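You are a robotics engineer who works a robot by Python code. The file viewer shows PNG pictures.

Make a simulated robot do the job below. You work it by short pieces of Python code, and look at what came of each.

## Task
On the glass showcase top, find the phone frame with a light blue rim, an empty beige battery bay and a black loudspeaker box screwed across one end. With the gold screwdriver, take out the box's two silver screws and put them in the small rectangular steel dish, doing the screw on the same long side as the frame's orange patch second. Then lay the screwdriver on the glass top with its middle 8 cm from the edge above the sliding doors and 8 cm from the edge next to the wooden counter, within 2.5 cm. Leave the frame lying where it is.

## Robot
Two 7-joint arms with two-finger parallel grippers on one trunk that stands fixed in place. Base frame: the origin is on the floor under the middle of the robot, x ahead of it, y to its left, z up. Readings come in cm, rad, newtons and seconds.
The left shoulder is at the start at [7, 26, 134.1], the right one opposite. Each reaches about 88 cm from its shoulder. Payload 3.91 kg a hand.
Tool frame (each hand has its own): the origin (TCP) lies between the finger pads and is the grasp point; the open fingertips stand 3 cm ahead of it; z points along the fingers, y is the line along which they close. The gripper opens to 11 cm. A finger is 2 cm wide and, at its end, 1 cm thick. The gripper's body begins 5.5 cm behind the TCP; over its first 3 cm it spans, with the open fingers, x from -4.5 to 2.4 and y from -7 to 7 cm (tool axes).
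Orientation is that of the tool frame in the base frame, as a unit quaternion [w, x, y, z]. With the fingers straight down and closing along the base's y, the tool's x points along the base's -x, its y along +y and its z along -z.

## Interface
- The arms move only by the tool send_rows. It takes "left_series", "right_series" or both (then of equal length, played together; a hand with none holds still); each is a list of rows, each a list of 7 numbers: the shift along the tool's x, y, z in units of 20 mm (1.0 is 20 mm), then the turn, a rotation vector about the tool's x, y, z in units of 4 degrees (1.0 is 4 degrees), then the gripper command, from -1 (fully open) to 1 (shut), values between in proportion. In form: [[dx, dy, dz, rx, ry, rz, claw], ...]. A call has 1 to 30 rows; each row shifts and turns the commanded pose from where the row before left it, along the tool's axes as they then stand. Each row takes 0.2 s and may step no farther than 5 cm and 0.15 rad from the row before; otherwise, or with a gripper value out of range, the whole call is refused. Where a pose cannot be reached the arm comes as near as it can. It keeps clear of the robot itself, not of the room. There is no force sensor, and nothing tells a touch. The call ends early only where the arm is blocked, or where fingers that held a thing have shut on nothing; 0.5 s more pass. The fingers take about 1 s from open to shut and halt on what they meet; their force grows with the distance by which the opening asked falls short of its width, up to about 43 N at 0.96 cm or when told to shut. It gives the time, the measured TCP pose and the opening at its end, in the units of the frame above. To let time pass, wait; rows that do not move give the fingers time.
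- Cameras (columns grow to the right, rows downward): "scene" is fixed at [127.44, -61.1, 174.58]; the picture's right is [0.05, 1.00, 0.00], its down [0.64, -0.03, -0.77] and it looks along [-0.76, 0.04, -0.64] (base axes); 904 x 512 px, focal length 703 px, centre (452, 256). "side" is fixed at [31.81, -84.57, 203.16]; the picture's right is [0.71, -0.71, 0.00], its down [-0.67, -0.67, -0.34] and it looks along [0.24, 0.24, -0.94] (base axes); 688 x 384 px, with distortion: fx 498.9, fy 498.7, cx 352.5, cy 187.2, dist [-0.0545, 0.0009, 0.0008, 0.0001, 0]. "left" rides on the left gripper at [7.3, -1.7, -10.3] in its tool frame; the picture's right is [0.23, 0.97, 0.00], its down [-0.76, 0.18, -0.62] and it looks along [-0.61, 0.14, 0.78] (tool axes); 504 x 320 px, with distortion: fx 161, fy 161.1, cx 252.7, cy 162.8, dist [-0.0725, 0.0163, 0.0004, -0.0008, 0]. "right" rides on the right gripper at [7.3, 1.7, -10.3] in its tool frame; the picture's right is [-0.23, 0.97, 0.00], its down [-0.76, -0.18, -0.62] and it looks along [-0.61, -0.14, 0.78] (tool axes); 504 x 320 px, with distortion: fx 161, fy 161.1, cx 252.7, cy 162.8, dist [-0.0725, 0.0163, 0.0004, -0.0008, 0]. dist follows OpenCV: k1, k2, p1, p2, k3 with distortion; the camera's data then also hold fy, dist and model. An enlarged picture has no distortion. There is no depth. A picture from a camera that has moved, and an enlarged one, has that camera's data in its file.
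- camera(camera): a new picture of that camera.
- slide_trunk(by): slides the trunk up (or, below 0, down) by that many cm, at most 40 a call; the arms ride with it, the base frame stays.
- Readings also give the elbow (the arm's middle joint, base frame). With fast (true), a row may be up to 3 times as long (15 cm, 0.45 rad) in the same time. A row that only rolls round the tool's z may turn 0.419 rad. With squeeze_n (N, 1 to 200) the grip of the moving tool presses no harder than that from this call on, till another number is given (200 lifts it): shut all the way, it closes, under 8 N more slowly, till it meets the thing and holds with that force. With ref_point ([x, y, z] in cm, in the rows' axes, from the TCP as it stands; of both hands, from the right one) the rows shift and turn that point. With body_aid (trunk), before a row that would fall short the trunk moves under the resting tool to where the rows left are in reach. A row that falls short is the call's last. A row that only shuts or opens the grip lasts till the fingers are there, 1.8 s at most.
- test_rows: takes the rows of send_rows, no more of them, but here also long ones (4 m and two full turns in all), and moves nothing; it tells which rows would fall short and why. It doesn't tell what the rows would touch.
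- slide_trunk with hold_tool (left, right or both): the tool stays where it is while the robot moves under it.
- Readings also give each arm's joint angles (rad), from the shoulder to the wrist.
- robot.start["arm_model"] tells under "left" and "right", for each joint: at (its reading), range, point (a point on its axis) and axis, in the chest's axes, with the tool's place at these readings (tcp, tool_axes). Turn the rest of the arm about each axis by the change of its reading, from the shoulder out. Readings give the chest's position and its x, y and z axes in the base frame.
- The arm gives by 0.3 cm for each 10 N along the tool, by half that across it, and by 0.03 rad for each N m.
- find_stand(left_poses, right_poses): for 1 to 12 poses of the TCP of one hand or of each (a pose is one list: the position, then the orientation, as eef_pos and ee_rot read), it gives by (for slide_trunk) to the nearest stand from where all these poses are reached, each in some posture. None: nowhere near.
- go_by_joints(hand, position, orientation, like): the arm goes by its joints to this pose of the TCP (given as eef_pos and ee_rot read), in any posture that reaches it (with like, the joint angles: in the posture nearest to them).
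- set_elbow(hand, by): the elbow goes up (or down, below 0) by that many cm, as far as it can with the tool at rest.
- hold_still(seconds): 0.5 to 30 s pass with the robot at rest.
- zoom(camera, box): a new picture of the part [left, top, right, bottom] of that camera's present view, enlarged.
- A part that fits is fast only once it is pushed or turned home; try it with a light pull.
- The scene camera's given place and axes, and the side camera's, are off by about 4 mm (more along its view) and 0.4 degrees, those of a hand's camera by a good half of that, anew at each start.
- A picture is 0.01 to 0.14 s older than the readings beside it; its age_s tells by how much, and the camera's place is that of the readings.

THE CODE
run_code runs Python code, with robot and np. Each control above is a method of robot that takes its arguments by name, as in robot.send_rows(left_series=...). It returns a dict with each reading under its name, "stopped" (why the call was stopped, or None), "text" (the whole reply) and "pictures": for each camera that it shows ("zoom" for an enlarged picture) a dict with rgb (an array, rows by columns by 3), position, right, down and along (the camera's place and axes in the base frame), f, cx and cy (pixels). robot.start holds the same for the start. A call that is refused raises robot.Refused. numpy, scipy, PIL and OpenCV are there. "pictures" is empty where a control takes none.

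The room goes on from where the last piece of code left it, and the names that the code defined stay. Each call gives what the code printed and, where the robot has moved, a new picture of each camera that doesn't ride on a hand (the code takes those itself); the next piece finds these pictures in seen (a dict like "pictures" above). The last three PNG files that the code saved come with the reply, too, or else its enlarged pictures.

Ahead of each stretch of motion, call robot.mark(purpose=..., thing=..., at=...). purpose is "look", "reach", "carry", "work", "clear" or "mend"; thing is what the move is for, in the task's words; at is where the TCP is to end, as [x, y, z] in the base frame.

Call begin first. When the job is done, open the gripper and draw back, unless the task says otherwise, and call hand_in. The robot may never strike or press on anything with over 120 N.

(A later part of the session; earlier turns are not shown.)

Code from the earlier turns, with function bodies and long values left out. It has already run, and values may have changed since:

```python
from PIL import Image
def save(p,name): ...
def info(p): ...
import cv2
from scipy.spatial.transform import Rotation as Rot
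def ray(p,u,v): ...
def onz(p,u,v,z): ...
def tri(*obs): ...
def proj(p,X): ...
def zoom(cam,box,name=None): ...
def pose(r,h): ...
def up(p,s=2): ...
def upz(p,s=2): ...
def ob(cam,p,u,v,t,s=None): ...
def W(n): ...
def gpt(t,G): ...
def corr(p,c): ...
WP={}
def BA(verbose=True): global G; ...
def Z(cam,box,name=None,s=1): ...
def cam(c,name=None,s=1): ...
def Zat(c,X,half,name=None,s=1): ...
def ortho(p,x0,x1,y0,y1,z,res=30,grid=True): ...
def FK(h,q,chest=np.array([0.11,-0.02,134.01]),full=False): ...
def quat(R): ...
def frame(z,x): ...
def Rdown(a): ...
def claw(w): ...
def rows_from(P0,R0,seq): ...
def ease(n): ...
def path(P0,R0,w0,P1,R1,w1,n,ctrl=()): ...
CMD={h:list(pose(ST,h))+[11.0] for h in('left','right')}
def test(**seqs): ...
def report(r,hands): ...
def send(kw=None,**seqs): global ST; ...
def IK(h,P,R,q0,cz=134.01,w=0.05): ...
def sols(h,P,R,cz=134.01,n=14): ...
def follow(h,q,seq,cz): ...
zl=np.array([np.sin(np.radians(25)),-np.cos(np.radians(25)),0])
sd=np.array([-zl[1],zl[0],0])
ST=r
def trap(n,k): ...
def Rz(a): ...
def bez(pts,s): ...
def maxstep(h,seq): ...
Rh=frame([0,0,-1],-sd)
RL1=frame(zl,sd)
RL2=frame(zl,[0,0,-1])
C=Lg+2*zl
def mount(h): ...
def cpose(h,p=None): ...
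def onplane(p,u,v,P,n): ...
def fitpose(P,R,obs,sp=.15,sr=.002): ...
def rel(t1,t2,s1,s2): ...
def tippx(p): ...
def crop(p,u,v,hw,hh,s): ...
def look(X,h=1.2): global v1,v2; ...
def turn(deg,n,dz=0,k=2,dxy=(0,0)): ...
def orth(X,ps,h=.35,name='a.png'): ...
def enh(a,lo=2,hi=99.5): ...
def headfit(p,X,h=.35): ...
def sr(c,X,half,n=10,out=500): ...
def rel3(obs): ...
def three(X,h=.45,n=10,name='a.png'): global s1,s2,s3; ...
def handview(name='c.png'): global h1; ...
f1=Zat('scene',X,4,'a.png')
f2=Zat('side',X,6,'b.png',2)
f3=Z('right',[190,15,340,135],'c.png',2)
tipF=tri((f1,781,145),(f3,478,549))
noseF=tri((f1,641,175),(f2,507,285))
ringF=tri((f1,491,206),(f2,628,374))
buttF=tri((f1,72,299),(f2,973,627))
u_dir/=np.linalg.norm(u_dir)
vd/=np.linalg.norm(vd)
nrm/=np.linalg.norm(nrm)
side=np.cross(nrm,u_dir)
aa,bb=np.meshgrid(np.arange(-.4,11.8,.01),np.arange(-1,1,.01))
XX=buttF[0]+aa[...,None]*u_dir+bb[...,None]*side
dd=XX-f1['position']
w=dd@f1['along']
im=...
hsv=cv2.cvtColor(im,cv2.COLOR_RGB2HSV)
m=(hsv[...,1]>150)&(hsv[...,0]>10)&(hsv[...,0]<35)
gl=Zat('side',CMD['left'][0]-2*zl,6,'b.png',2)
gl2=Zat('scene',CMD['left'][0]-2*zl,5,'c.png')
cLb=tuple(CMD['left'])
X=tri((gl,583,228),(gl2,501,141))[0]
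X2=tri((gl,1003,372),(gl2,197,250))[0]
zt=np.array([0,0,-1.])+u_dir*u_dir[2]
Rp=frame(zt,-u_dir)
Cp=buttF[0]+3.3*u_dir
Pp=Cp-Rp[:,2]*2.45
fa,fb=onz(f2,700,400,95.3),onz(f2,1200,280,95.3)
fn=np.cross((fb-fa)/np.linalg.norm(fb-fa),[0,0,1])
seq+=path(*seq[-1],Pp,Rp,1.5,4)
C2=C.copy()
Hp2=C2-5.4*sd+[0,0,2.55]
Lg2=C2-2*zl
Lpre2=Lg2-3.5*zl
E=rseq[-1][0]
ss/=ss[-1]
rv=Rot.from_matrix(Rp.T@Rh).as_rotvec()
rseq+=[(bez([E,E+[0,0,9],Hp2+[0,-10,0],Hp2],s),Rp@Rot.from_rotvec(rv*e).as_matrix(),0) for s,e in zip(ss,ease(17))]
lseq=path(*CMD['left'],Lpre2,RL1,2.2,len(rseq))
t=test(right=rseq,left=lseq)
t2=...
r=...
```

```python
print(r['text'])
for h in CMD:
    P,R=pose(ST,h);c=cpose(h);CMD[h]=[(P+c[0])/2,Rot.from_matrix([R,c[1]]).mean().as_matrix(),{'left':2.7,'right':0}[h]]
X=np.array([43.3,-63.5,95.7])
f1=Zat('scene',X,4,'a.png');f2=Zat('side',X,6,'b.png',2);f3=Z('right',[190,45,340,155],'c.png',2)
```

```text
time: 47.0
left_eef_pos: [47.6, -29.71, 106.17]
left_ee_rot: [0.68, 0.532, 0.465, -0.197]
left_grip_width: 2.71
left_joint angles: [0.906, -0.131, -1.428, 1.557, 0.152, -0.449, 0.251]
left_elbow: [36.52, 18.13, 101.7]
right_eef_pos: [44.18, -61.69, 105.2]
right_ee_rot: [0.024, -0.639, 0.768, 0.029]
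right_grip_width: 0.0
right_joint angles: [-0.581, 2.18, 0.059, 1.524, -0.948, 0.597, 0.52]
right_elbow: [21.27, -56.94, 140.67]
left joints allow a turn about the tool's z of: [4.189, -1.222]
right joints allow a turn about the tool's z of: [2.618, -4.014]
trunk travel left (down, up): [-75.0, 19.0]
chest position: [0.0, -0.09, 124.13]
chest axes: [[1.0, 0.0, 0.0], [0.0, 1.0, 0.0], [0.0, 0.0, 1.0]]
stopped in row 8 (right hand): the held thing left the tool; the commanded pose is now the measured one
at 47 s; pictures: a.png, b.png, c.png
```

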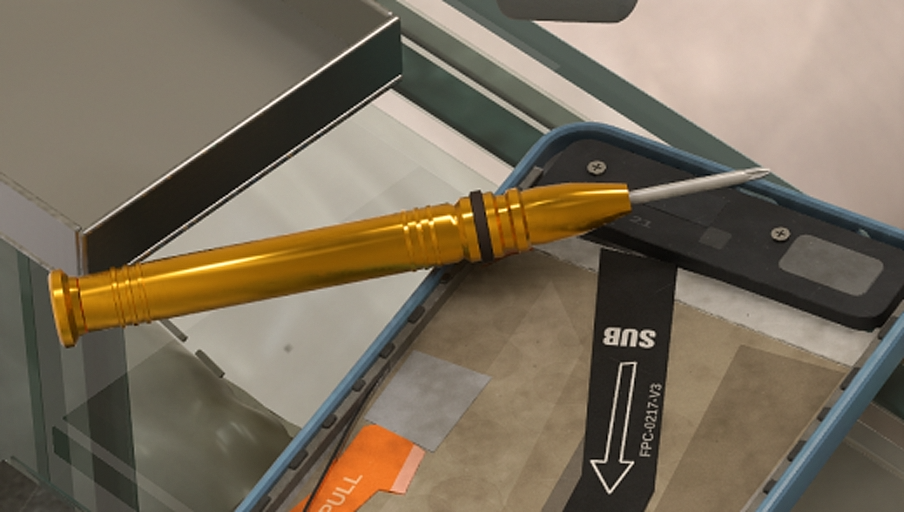

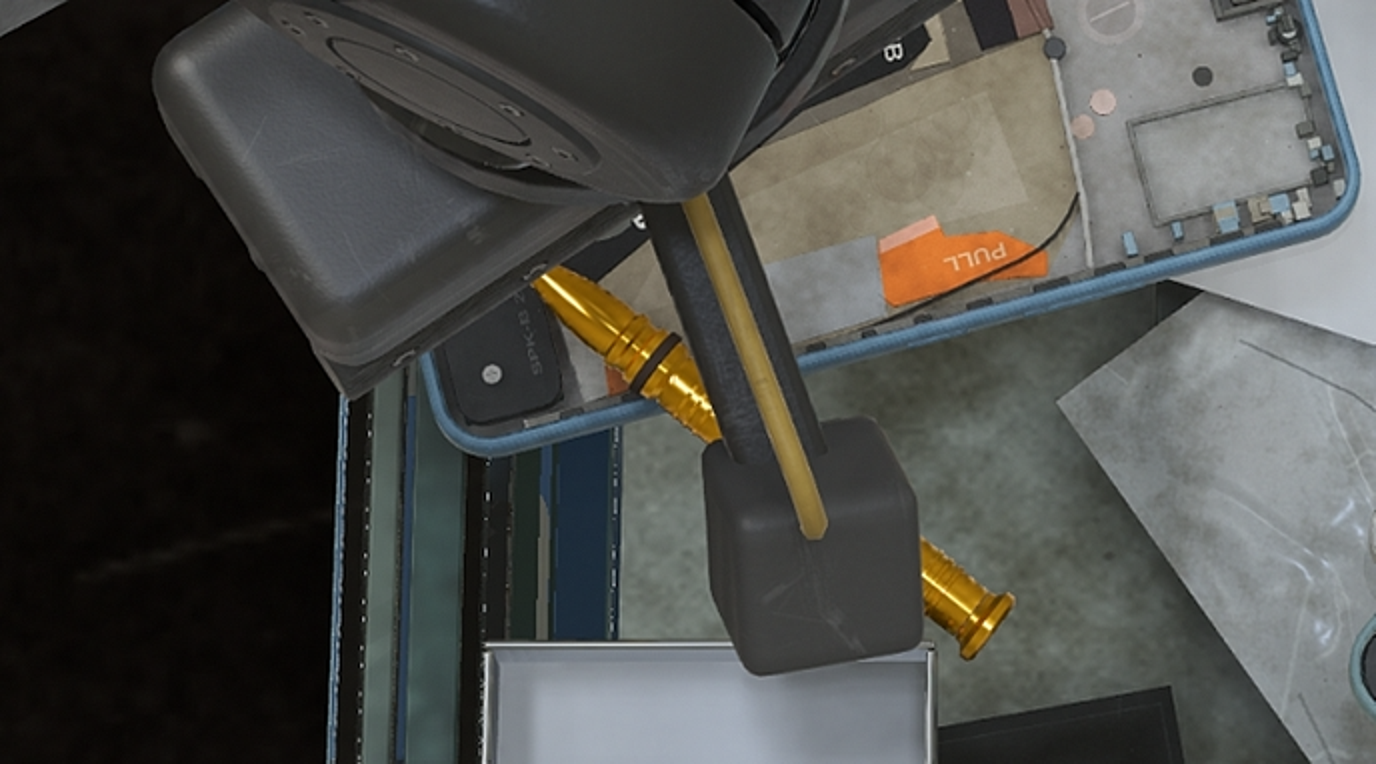

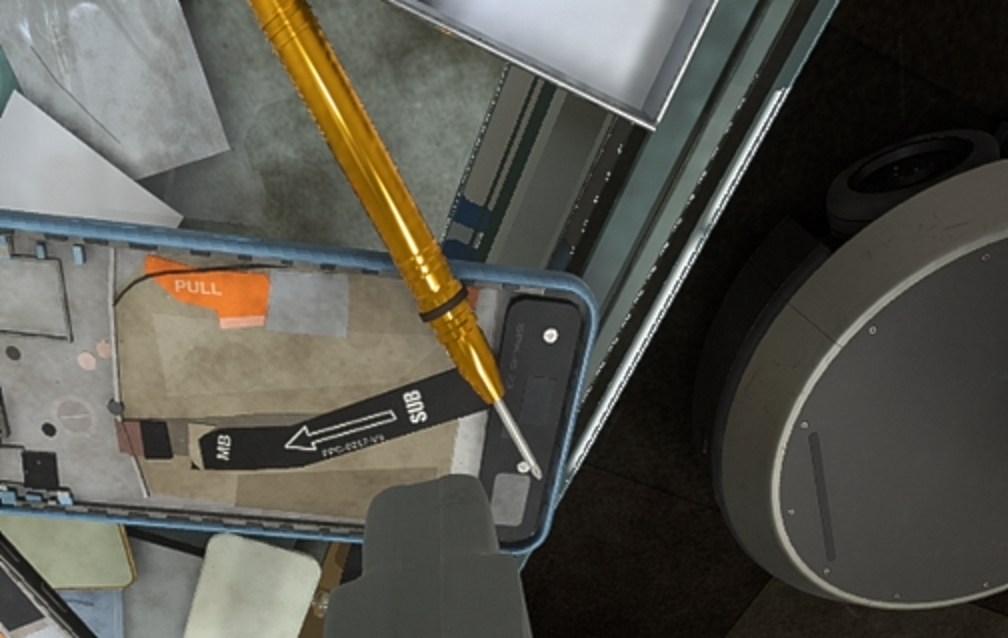

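```python
tipF=tri((f1,769,172),(f3,541,478));ringF=tri((f1,481,226),(f2,655,364));buttF=tri((f1,57,309),(f2,991,629))
for n,a in zip(('tip','ring','butt'),(tipF,ringF,buttF)):print(n,a[0],np.round(a[1],3),np.linalg.norm(a[0]-buttF[0]))
u_dir=ringF[0]-buttF[0];u_dir/=np.linalg.norm(u_dir);print(u_dir)
zt=np.array([0,0,-1.])+u_dir*u_dir[2];Rp=frame(zt,-u_dir);Cp=buttF[0]+3.05*u_dir;Pp=Cp-Rp[:,2]*2.15
for x in(-1,1):
    for y in(-1.75,1.75):
        Xc=Pp+Rp@[x,y,3];print(Xc,'frame gap',round((Xc-fa)@fn,2),'dish gap',round((Xc[0]+Xc[1]+26.15)/1.414,2))
seq=path(*CMD['right'],Pp-Rp[:,2]*2.4,Rp,1.5,6,ctrl=[Pp-Rp[:,2]*5.5]);seq=[(a,b,1.5) for a,b,c in seq]
robot.mark(purpose='mend',thing='gold screwdriver',at=Pp.tolist())
r=send(right=seq)
a1=Zat('scene',Cp+[0,0,4],8,'a.png');a2=Z('right',[205,85,305,185],'b.png',2);c=cpose('right');print(c[0]-CMD['right'][0])
```

```text
tip [ 42.447 -58.488  96.535] [0.024 0.024] 11.297857492901558
ring [ 43.073 -63.017  96.115] [0.018 0.018] 6.7076201969950136
butt [ 43.933 -69.63   95.396] [0.029 0.029] 0.0
[-0.128  0.986  0.107]
[ 45.137 -65.321  94.985] frame gap 0.35 dish gap 4.22
[ 41.667 -65.772  94.985] frame gap 2.55 dish gap 1.45
[ 45.394 -67.292  94.77 ] frame gap 1.9 dish gap 3.01
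[ 41.923 -67.744  94.77 ] frame gap 4.1 dish gap 0.23
right P [ 43.52 -67.1  100.39] err [-0.085  0.006  0.143] rot err [ 0.     0.004 -0.002] w 1.51 q [-0.761, 2.168, -0.021, 1.319, -0.777, 0.712, 0.124]
t 48.8 stopped None chest [-0.01, -0.13, 124.13]
[ 0.034 -0.022 -0.012]
at 49 s; pictures: scene, side, a.png, b.png
```

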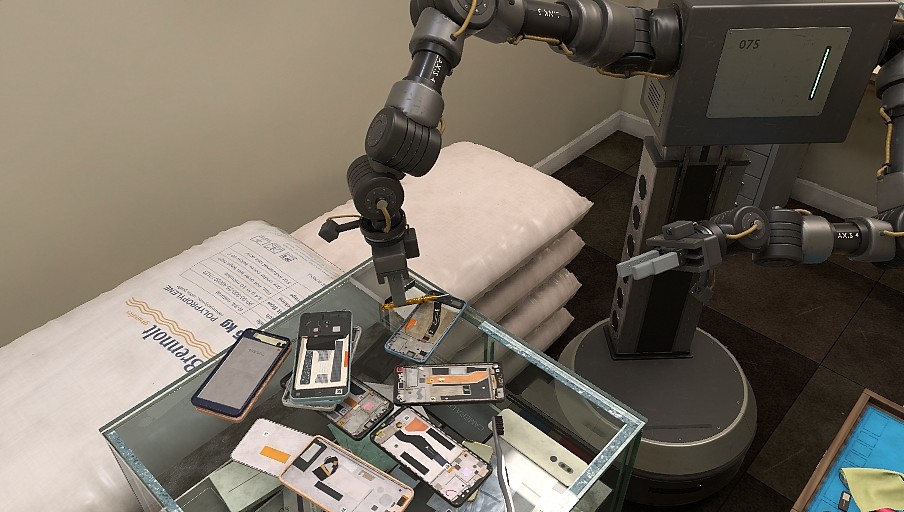

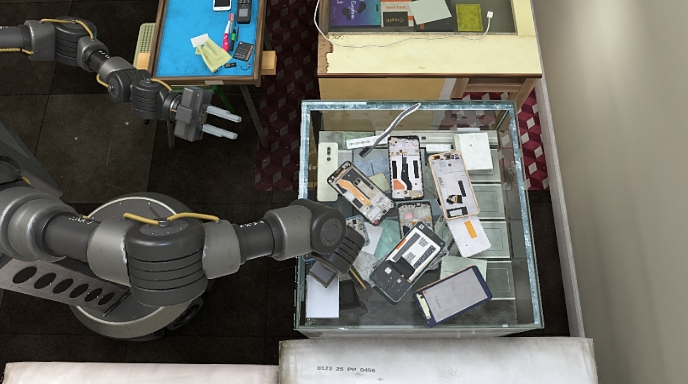

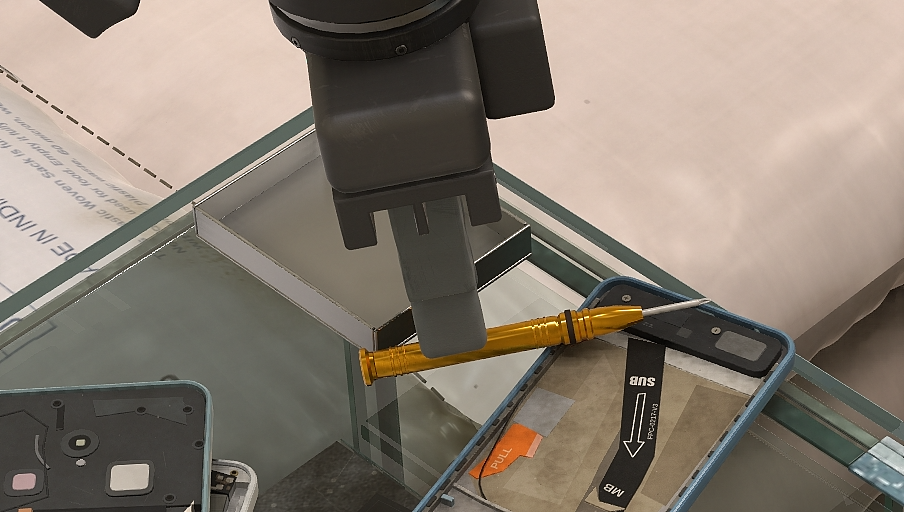

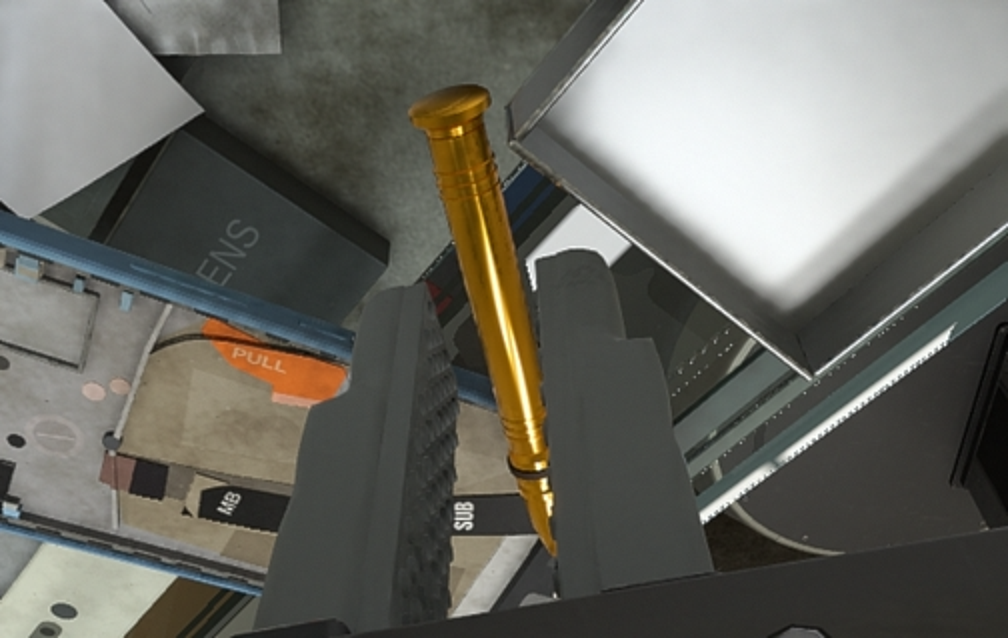

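```python
c=cpose('right',a2)
for uv in((451,108),(466,180),(528,468)):print(c[1].T@(onplane(a2,*uv,c[0]+4.55*c[1][:,2],c[1][:,2])-c[0]))
r=send(right=path(*CMD['right'],Pp,Rp,1.5,4)+[(Pp,Rp,1.5),(Pp,Rp,0),(Pp,Rp,0)])
a1=Zat('scene',Cp+[0,0,1],4,'a.png');a2=Z('right',[205,85,305,185],'b.png',2)
c=cpose('right',a2);print(c[0]-Pp)
```

```text
[2.908 0.043 4.55 ]
[1.805 0.    4.55 ]
[-3.841 -0.182  4.55 ]
right P [ 43.61 -66.95  98.06] err [ 0.038 -0.099  0.2  ] rot err [ 0.    -0.001 -0.003] w 0.79 q [-0.82, 2.149, 0.009, 1.316, -0.74, 0.684, 0.141]
t 51.0 stopped None chest [-0.08, -0.06, 124.07]
[ 0.047 -0.15   0.059]
at 51 s; pictures: scene, side, a.png, b.png
```

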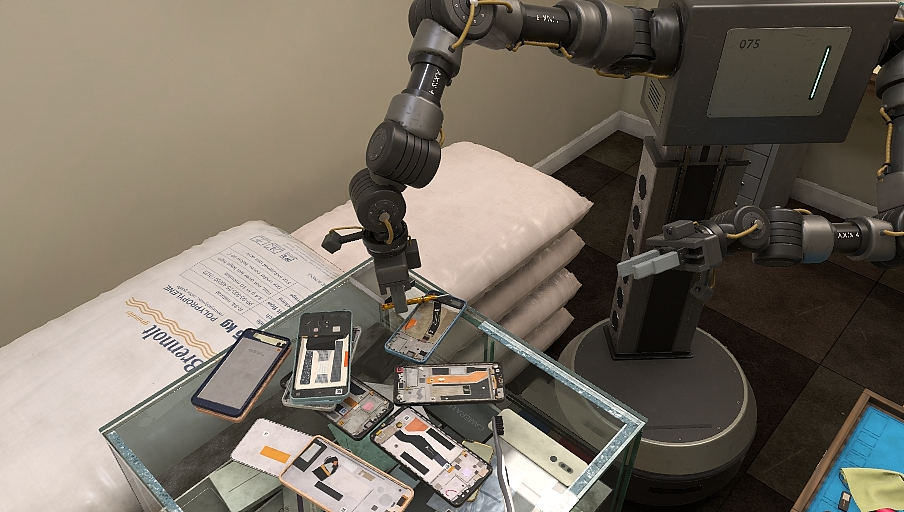

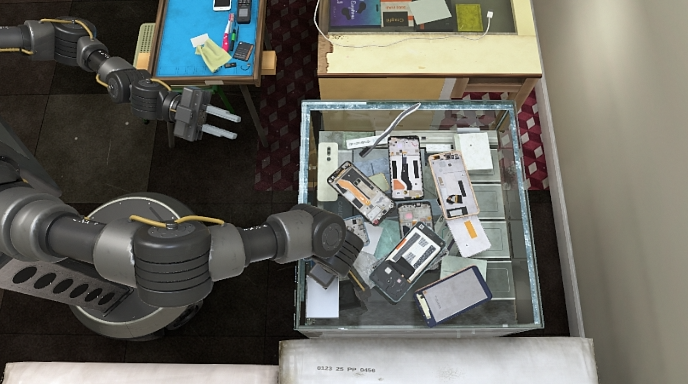

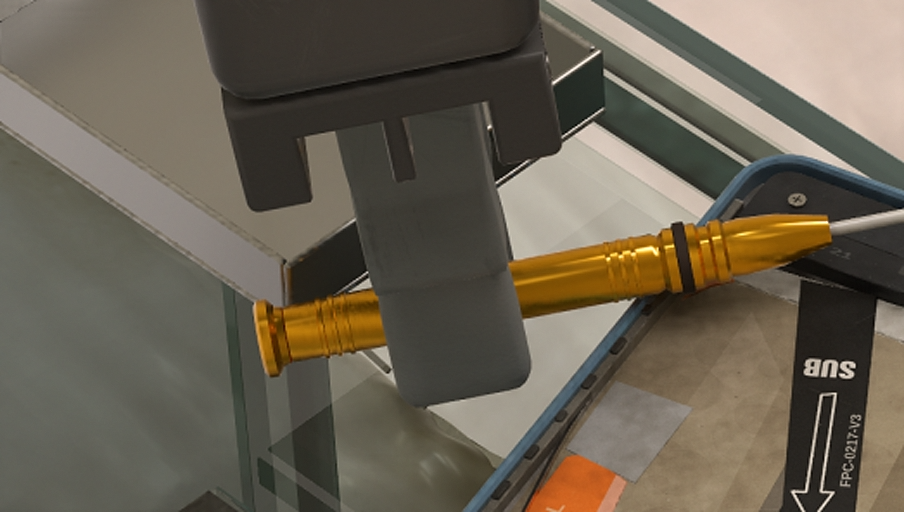

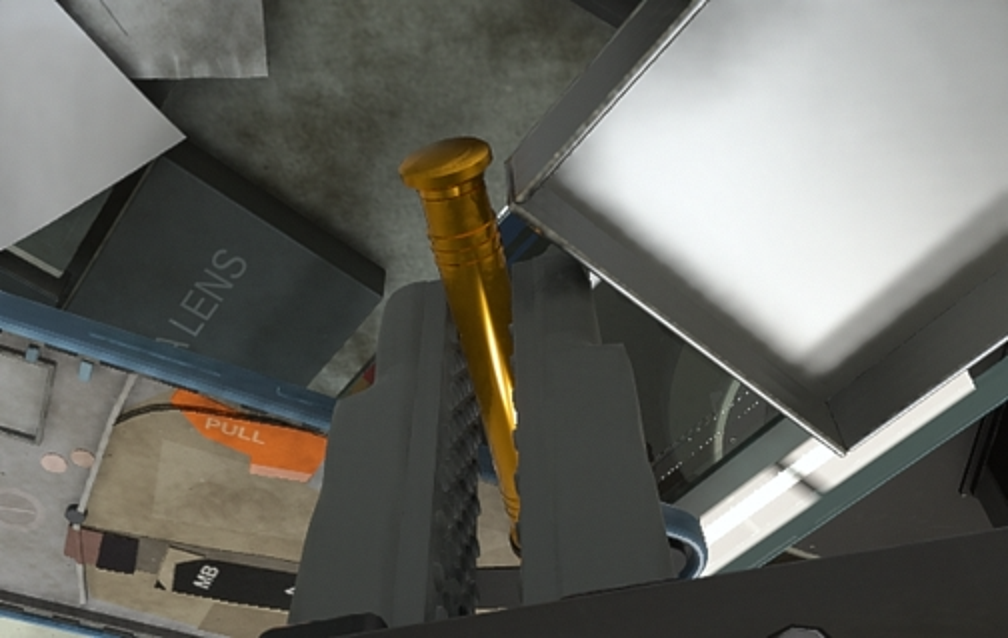

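```python
a2o=a2
r=send(right=[(Pp+[0,0,.4],Rp,0),(Pp+[.05,0,1.1],Rp,0),(Pp+[.1,0,1.9],Rp,0),(Pp+[.1,0,2.4],Rp,0)])
a1=Zat('scene',Cp+[0,2,2.4],5,'a.png');a2=Z('right',[205,85,305,185],'b.png',2)
```

```text
right P [ 43.52 -67.16 100.38] err [-0.152 -0.309  0.12 ] rot err [ 0.006  0.002 -0.003] w 0.79 q [-0.757, 2.166, -0.021, 1.325, -0.777, 0.712, 0.127]
t 52.2 stopped None chest [-0.08, -0.1, 124.11]
at 52 s; pictures: scene, side, a.png, b.png
```

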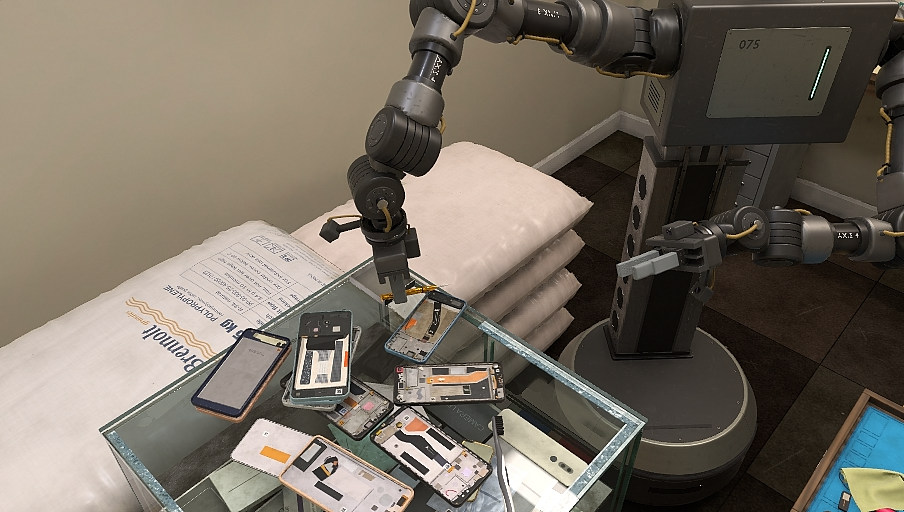

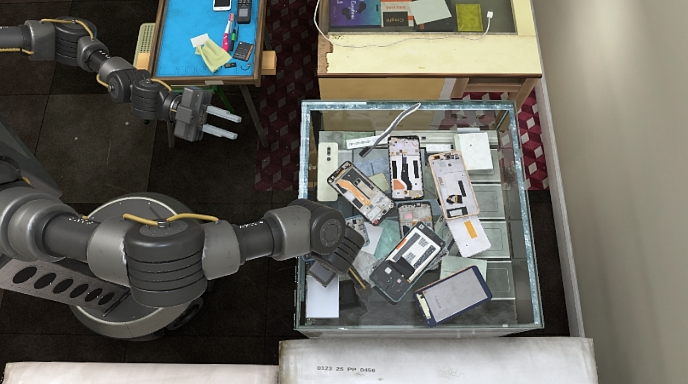

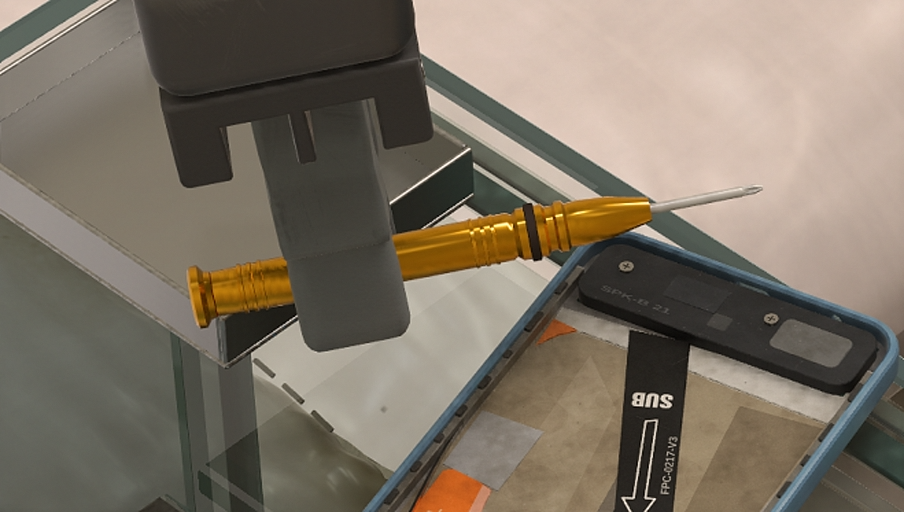

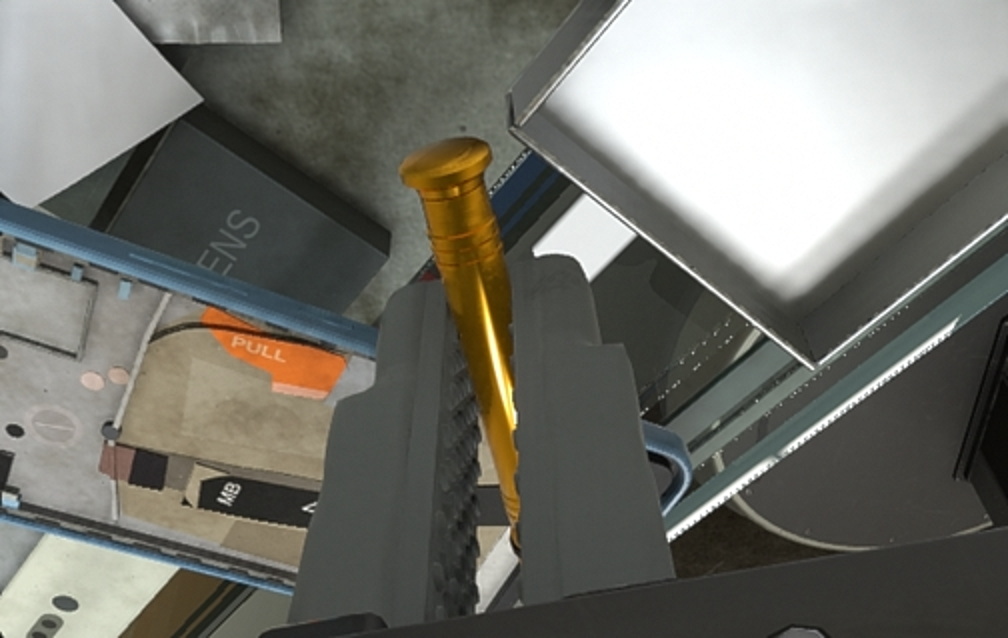

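```python
CMD['right'][0]=CMD['right'][0]+[-.03,-.1,.08]
Hp2=C2-5.8*sd+[0,0,2.3];E=CMD['right'][0]
rv=Rot.from_matrix(Rp.T@Rh).as_rotvec()
rseq=[(bez([E,E+[0,0,7],Hp2+[0,-10,0],Hp2],s),Rp@Rot.from_rotvec(rv*s).as_matrix(),0) for s in ease(17)]
lseq=[(a,b,2.2) for a,b,c in path(*CMD['left'],Lpre2,RL1,2.2,len(rseq))]
t=test(right=rseq,left=lseq);print(t,maxstep('right',rseq),maxstep('left',lseq))
if 'every row' in t:
    robot.mark(purpose='mend',thing='gold screwdriver',at=Hp2.tolist())
    r=send(right=rseq,left=lseq)
    a1=Zat('scene',C2-2*sd,8,'a.png');a2=Z('left',[180,80,330,190],'b.png',2);a3=Zat('side',C2-3*sd,8,'c.png',2)
    for h in CMD:print(h,cpose(h)[0]-CMD[h][0])
```

```text
every row is in reach (np.float64(3.008377923415208), np.float64(0.10616457754989389)) (np.float64(0.2574167051144894), np.float64(0.083829957379528))
right P [ 45.73 -39.04 106.21] err [ 0.086  0.059 -0.09 ] rot err [ 0.008 -0.    -0.001] w 0.79 q [-0.723, 2.367, 0.531, 2.044, -0.984, 0.349, 2.199]
left P [ 48.61 -31.64 104.11] err [0.034 0.023 0.11 ] rot err [-0.001  0.006  0.003] w 2.23 q [1.107, -0.183, -1.745, 1.415, 0.37, -0.424, -0.478]
t 56.0 stopped None chest [-0.07, -0.08, 124.16]
left [-0.094 -0.132  0.179]
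right [-0.06   0.107 -0.265]
at 56 s; pictures: scene, side, a.png, b.png, c.png
```

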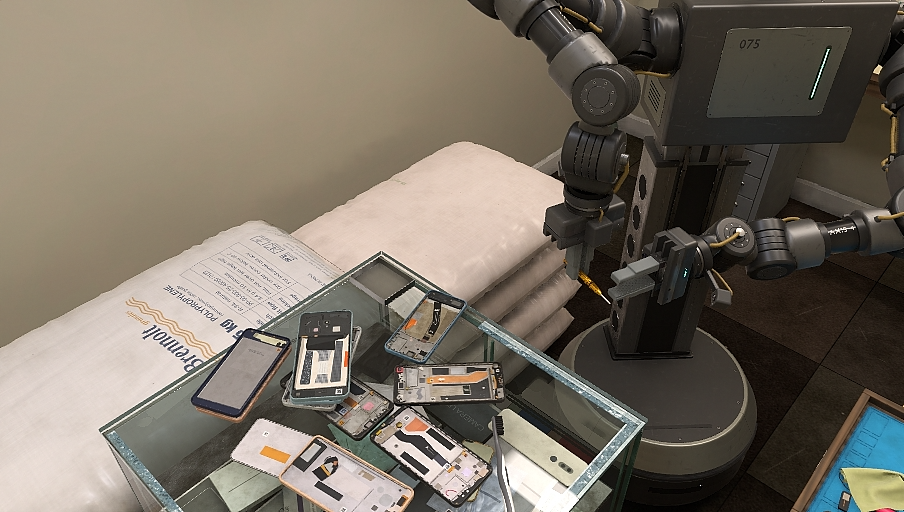

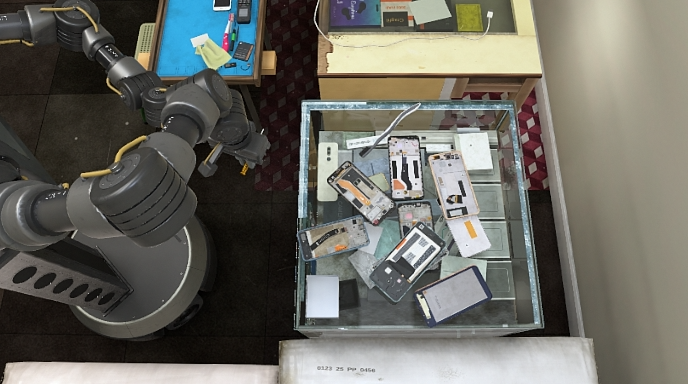

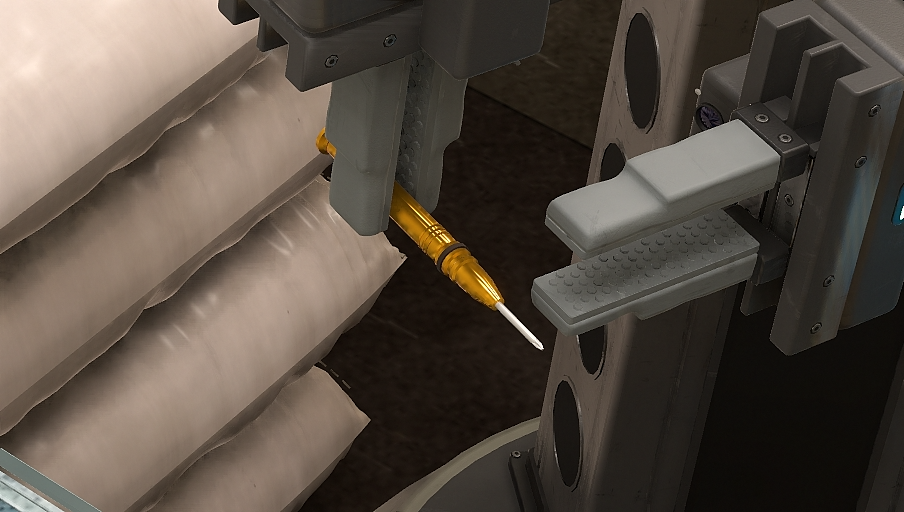

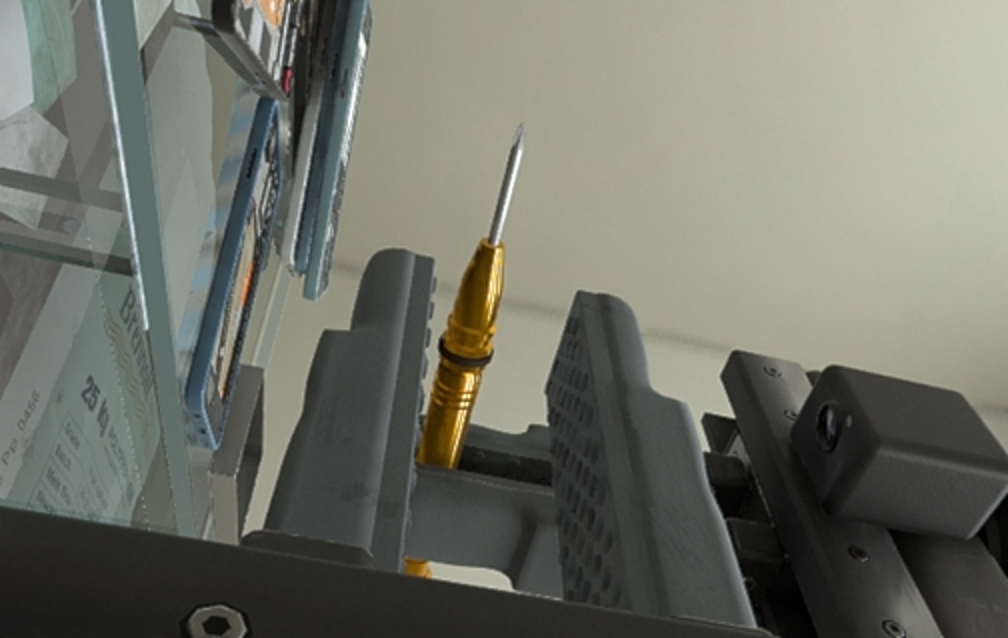

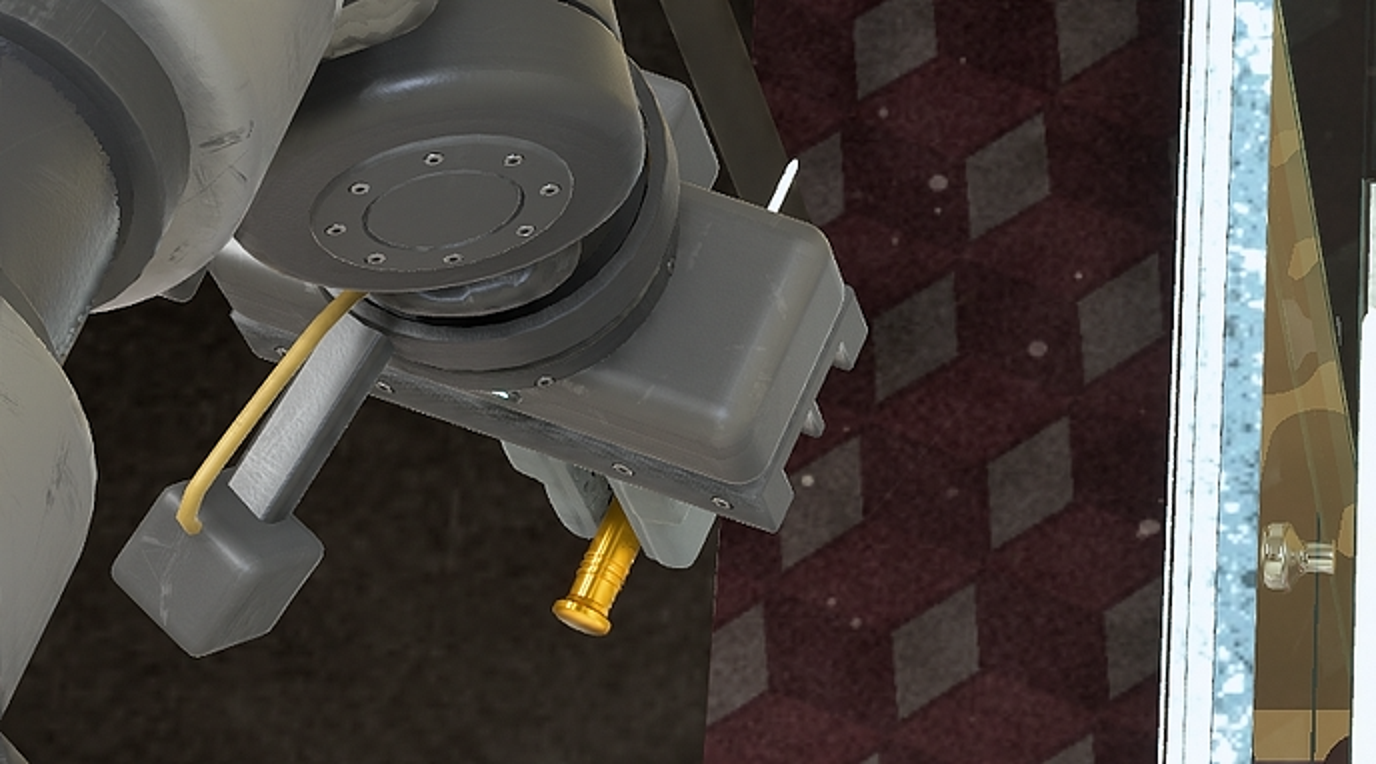

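```python
tip=tri((a1,544,350),(a3,795,160))[0];butt=tri((a3,581,619),(a1,322,138))[0];print(tip,butt,np.linalg.norm(tip-butt))
PLt,RLt=fitpose(Lpre2+[0,-.03,.12],Rot.from_rotvec([-.001,.005,.003]).as_matrix()@RL1,[(a1,1,2,(875,110)),(a1,1,1,(861.5,162)),(a1,1,-1,(829,281)),(a1,1,-2,(816,328))],sp=.06)
print('tip in L',RLt.T@(tip-PLt),'butt in L',RLt.T@(butt-PLt))
cL=cpose('left',a2);zz=(RLt.T@(tip-PLt))[2]
for uv in((522,124),(492,245),(466,354)):print(cL[1].T@(onplane(a2,*uv,cL[0]+cL[1][:,2]*zz,cL[1][:,2])-cL[0]))
```

```text
[ 53.253 -35.454 103.845] [ 43.044 -40.428 103.908] 11.356021756733373
fit [ 0.136  0.244 -0.018 -0.    -0.001 -0.001] res [-0.   0.7 -0.6 -0.6 -0.6 -0.3 -0.2 -0.4]
tip in L [ 2.415 -0.241  5.553] butt in L [-8.94  -0.228  5.726]
[ 2.41  -0.073  5.553]
[ 0.145 -0.068  5.553]
[-2.263 -0.043  5.553]
at 56 s; pictures: none, as the robot has not moved
```

```python
Lg2=Lpre2+RL1@[-.22,-.1,4.2]
robot.mark(purpose='mend',thing='gold screwdriver',at=Lg2.tolist())
r=send(left=path(*CMD['left'],Lg2,RL1,2.2,5)+[(Lg2,RL1,2.2),(Lg2,RL1,0),(Lg2,RL1,0)])
print(r['right_grip_width'],r['right_eef_pos'])
a1=Zat('scene',C2-2*sd,8,'a.png');a2=Z('left',[205,100,305,170],'b.png',2);a3=Z('right',[205,85,305,185],'c.png',2)
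```

```text
left P [ 50.04 -35.64 103.97] err [-0.111 -0.078  0.07 ] rot err [-0.003  0.005 -0.   ] w 0.6 q [1.1, -0.298, -1.717, 1.206, 0.325, -0.333, -0.44]
t 58.3 stopped None chest [-0.07, -0.09, 124.16]
0.79 [45.68, -39.06, 106.25]
at 58 s; pictures: scene, side, a.png, b.png, c.png
```

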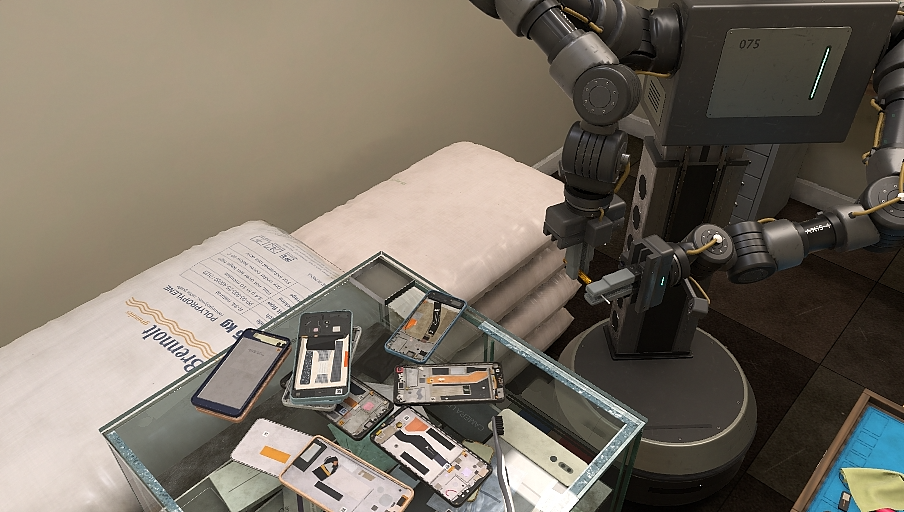

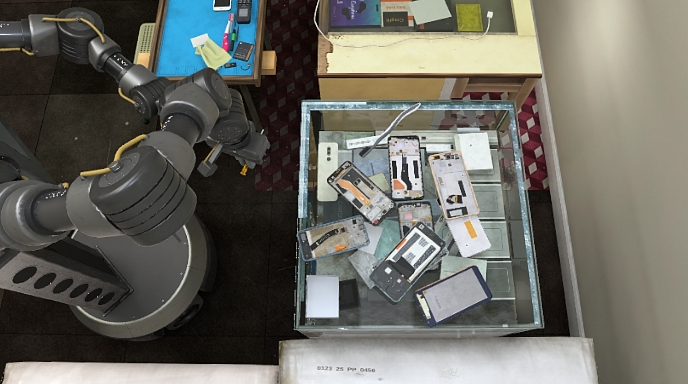

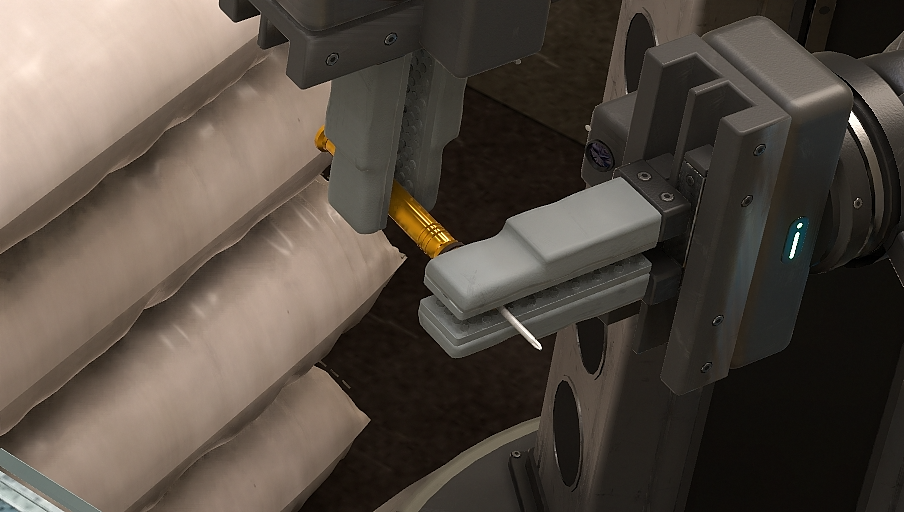

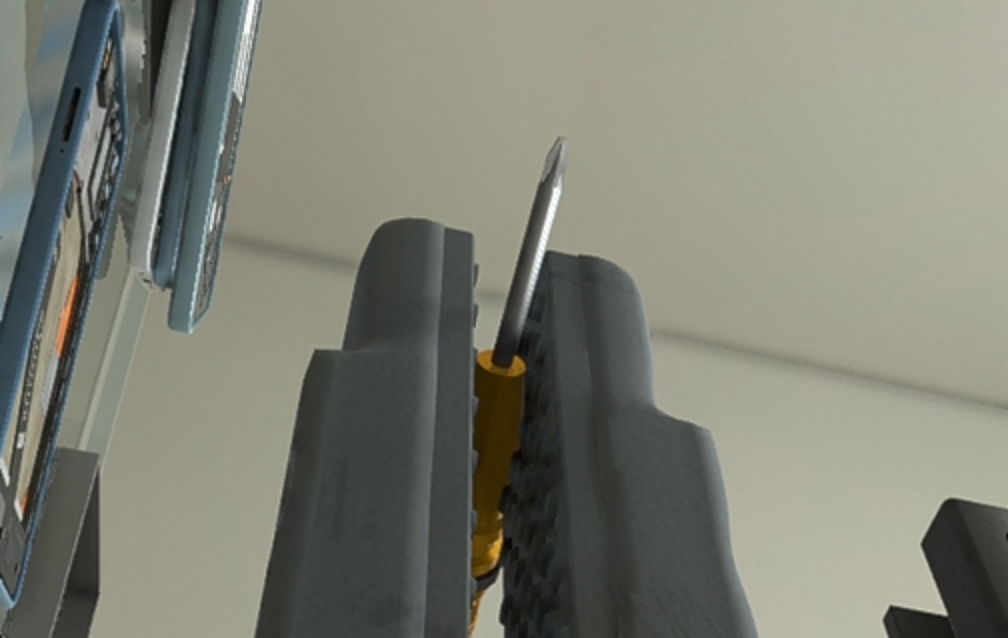

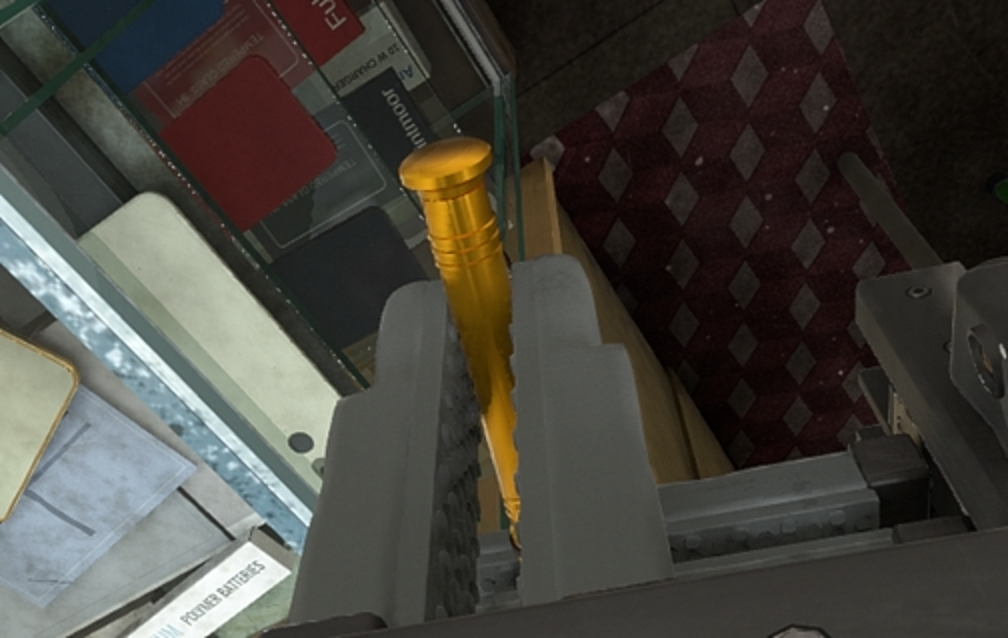

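```python
a2o=a2
r=send(right=[(Hp2,Rh,2.0)]);print(r['left_grip_width'])
a1=Zat('scene',C2-2*sd,8,'a.png');a2=Z('left',[205,100,305,170],'b.png',2);a3=Z('right',[205,85,305,185],'c.png',2)
```

```text
right P [ 45.63 -39.14 106.28] err [-0.014 -0.041 -0.02 ] rot err [0.003 0.003 0.001] w 2.02 q [-0.723, 2.37, 0.529, 2.044, -0.988, 0.349, 2.199]
t 59.1 stopped None chest [-0.07, -0.1, 124.16]
0.64
at 59 s; pictures: scene, side, a.png, b.png, c.png
```

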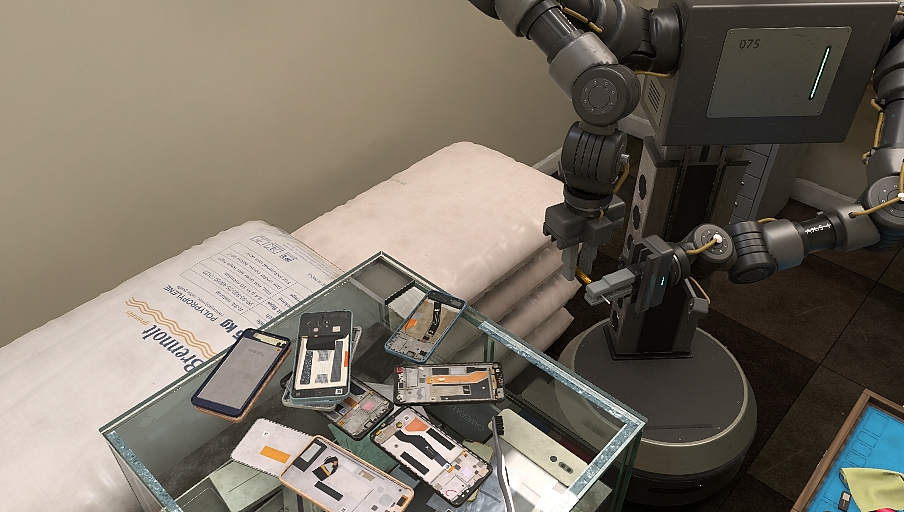

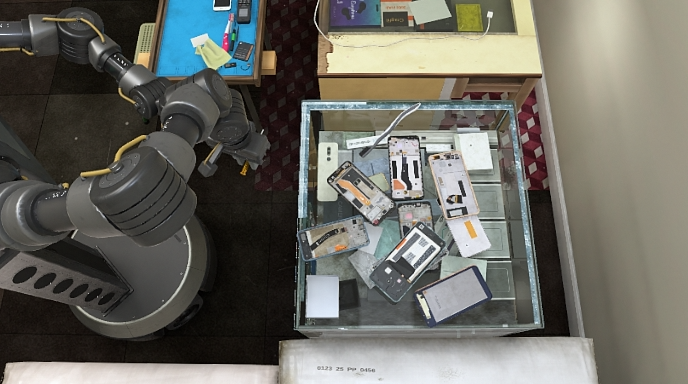

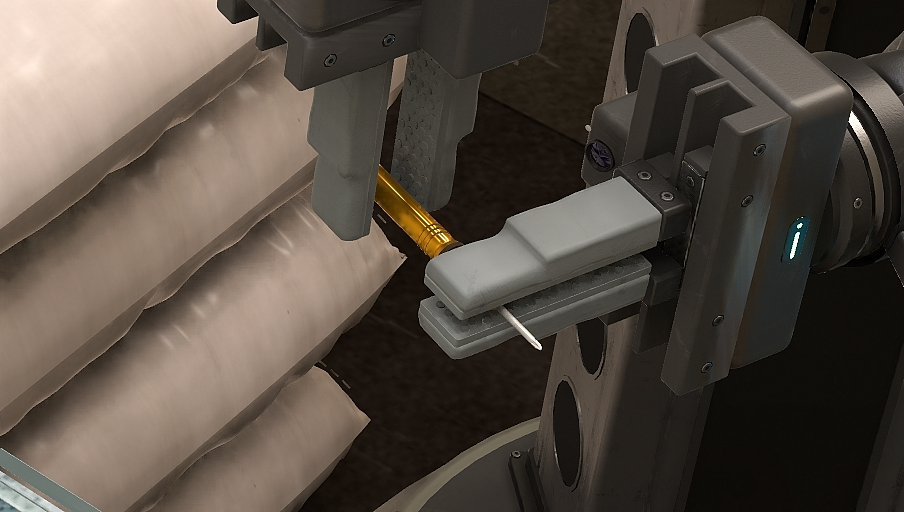

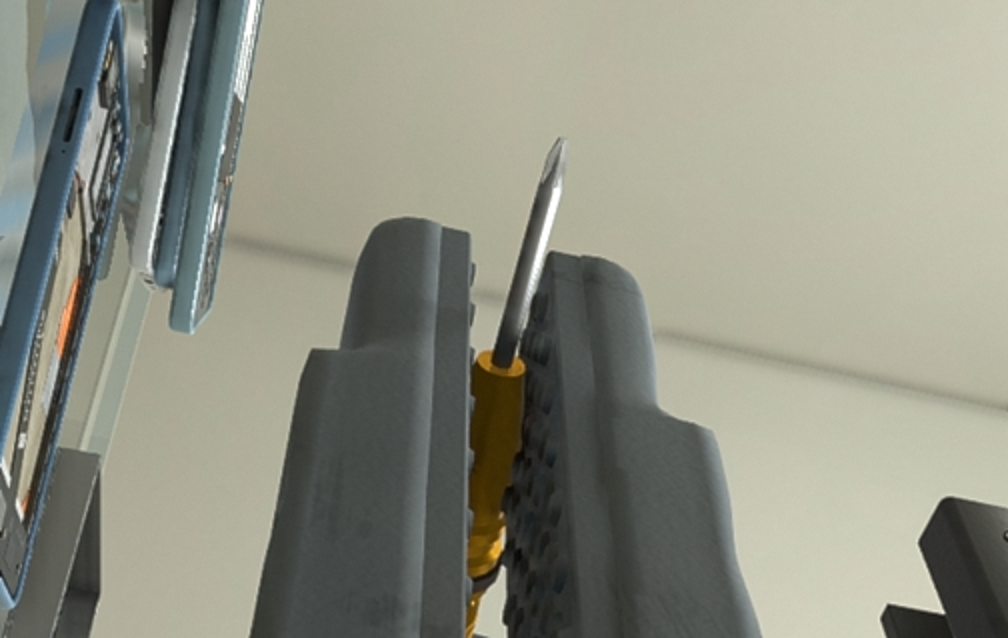

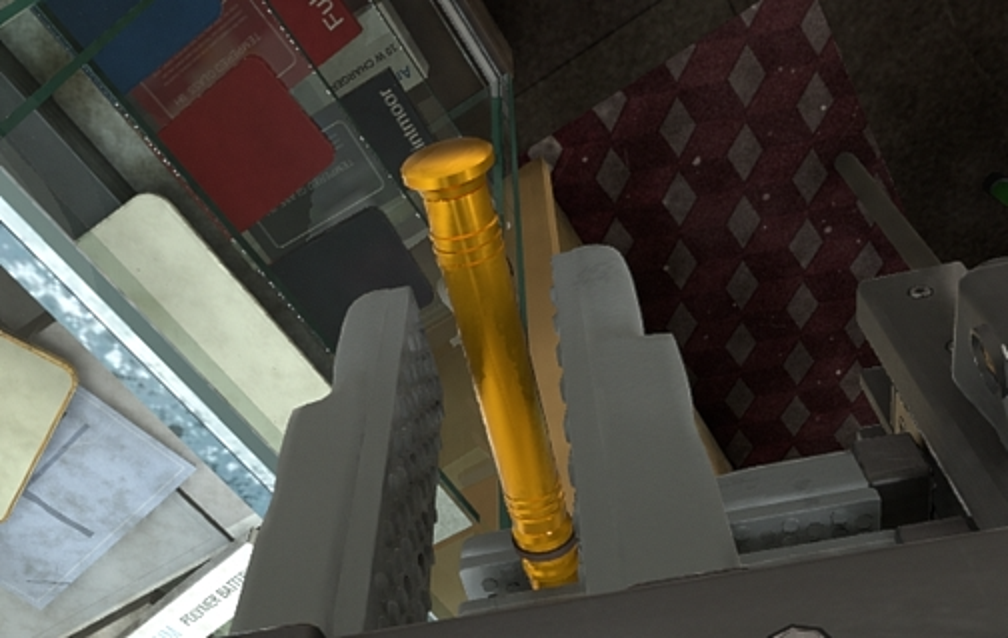

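```python
C3=Lg2+1.4*zl;Rtop=C3+[0,0,12.5];P0=CMD['right'][0]
rseq=path(P0,Rh,2.0,Rtop,Rh,2.0,11,ctrl=[P0+[0,0,11]])
lseq=[(Lg2,RL1,0)]*4+[(Lg2,RL1@Rz(-np.pi/2*s),0) for s in trap(14,3)]
rseq+=[rseq[-1]]*(len(lseq)-len(rseq))
print([round(float(a[0][2]-3-(b[0]+b[1]@[-8.8,0,1.4])[2]),1) for a,b in zip(rseq,lseq)])
t=test(right=rseq,left=lseq);print(t)
if 'every row' in t:
    robot.mark(purpose='mend',thing='gold screwdriver',at=(C3+[0,0,4.1]).tolist())
    r=send(right=rseq,left=lseq)
    a1=Zat('scene',C3+[0,0,8],10,'a.png');b1=Zat('side',C3+[0,0,7],7,'b.png',2);a3=Z('right',[205,75,305,185],'c.png',2)
```

```text
[0.1, 1.5, 3.3, 5.1, 6.4, 7.1, 7.0, 6.3, 5.3, 4.3, 3.3, 2.5, 1.8, 1.3, 0.9, 0.8, 0.7, 0.7]
every row is in reach
right P [ 50.83 -36.95 116.37] err [ 0.087 -0.119 -0.03 ] rot err [0.003 0.003 0.001] w 2.02 q [-0.67, 2.501, 0.682, 1.777, -1.18, 0.618, 2.075]
left P [ 50.17 -35.46 104.02] err [0.019 0.102 0.12 ] rot err [-0.003  0.    -0.004] w 0.64 q [0.86, -0.307, -1.344, 1.222, 0.099, -0.267, 0.747]
t 63.1 stopped None chest [-0.06, -0.1, 124.1]
at 63 s; pictures: scene, side, a.png, b.png, c.png
```

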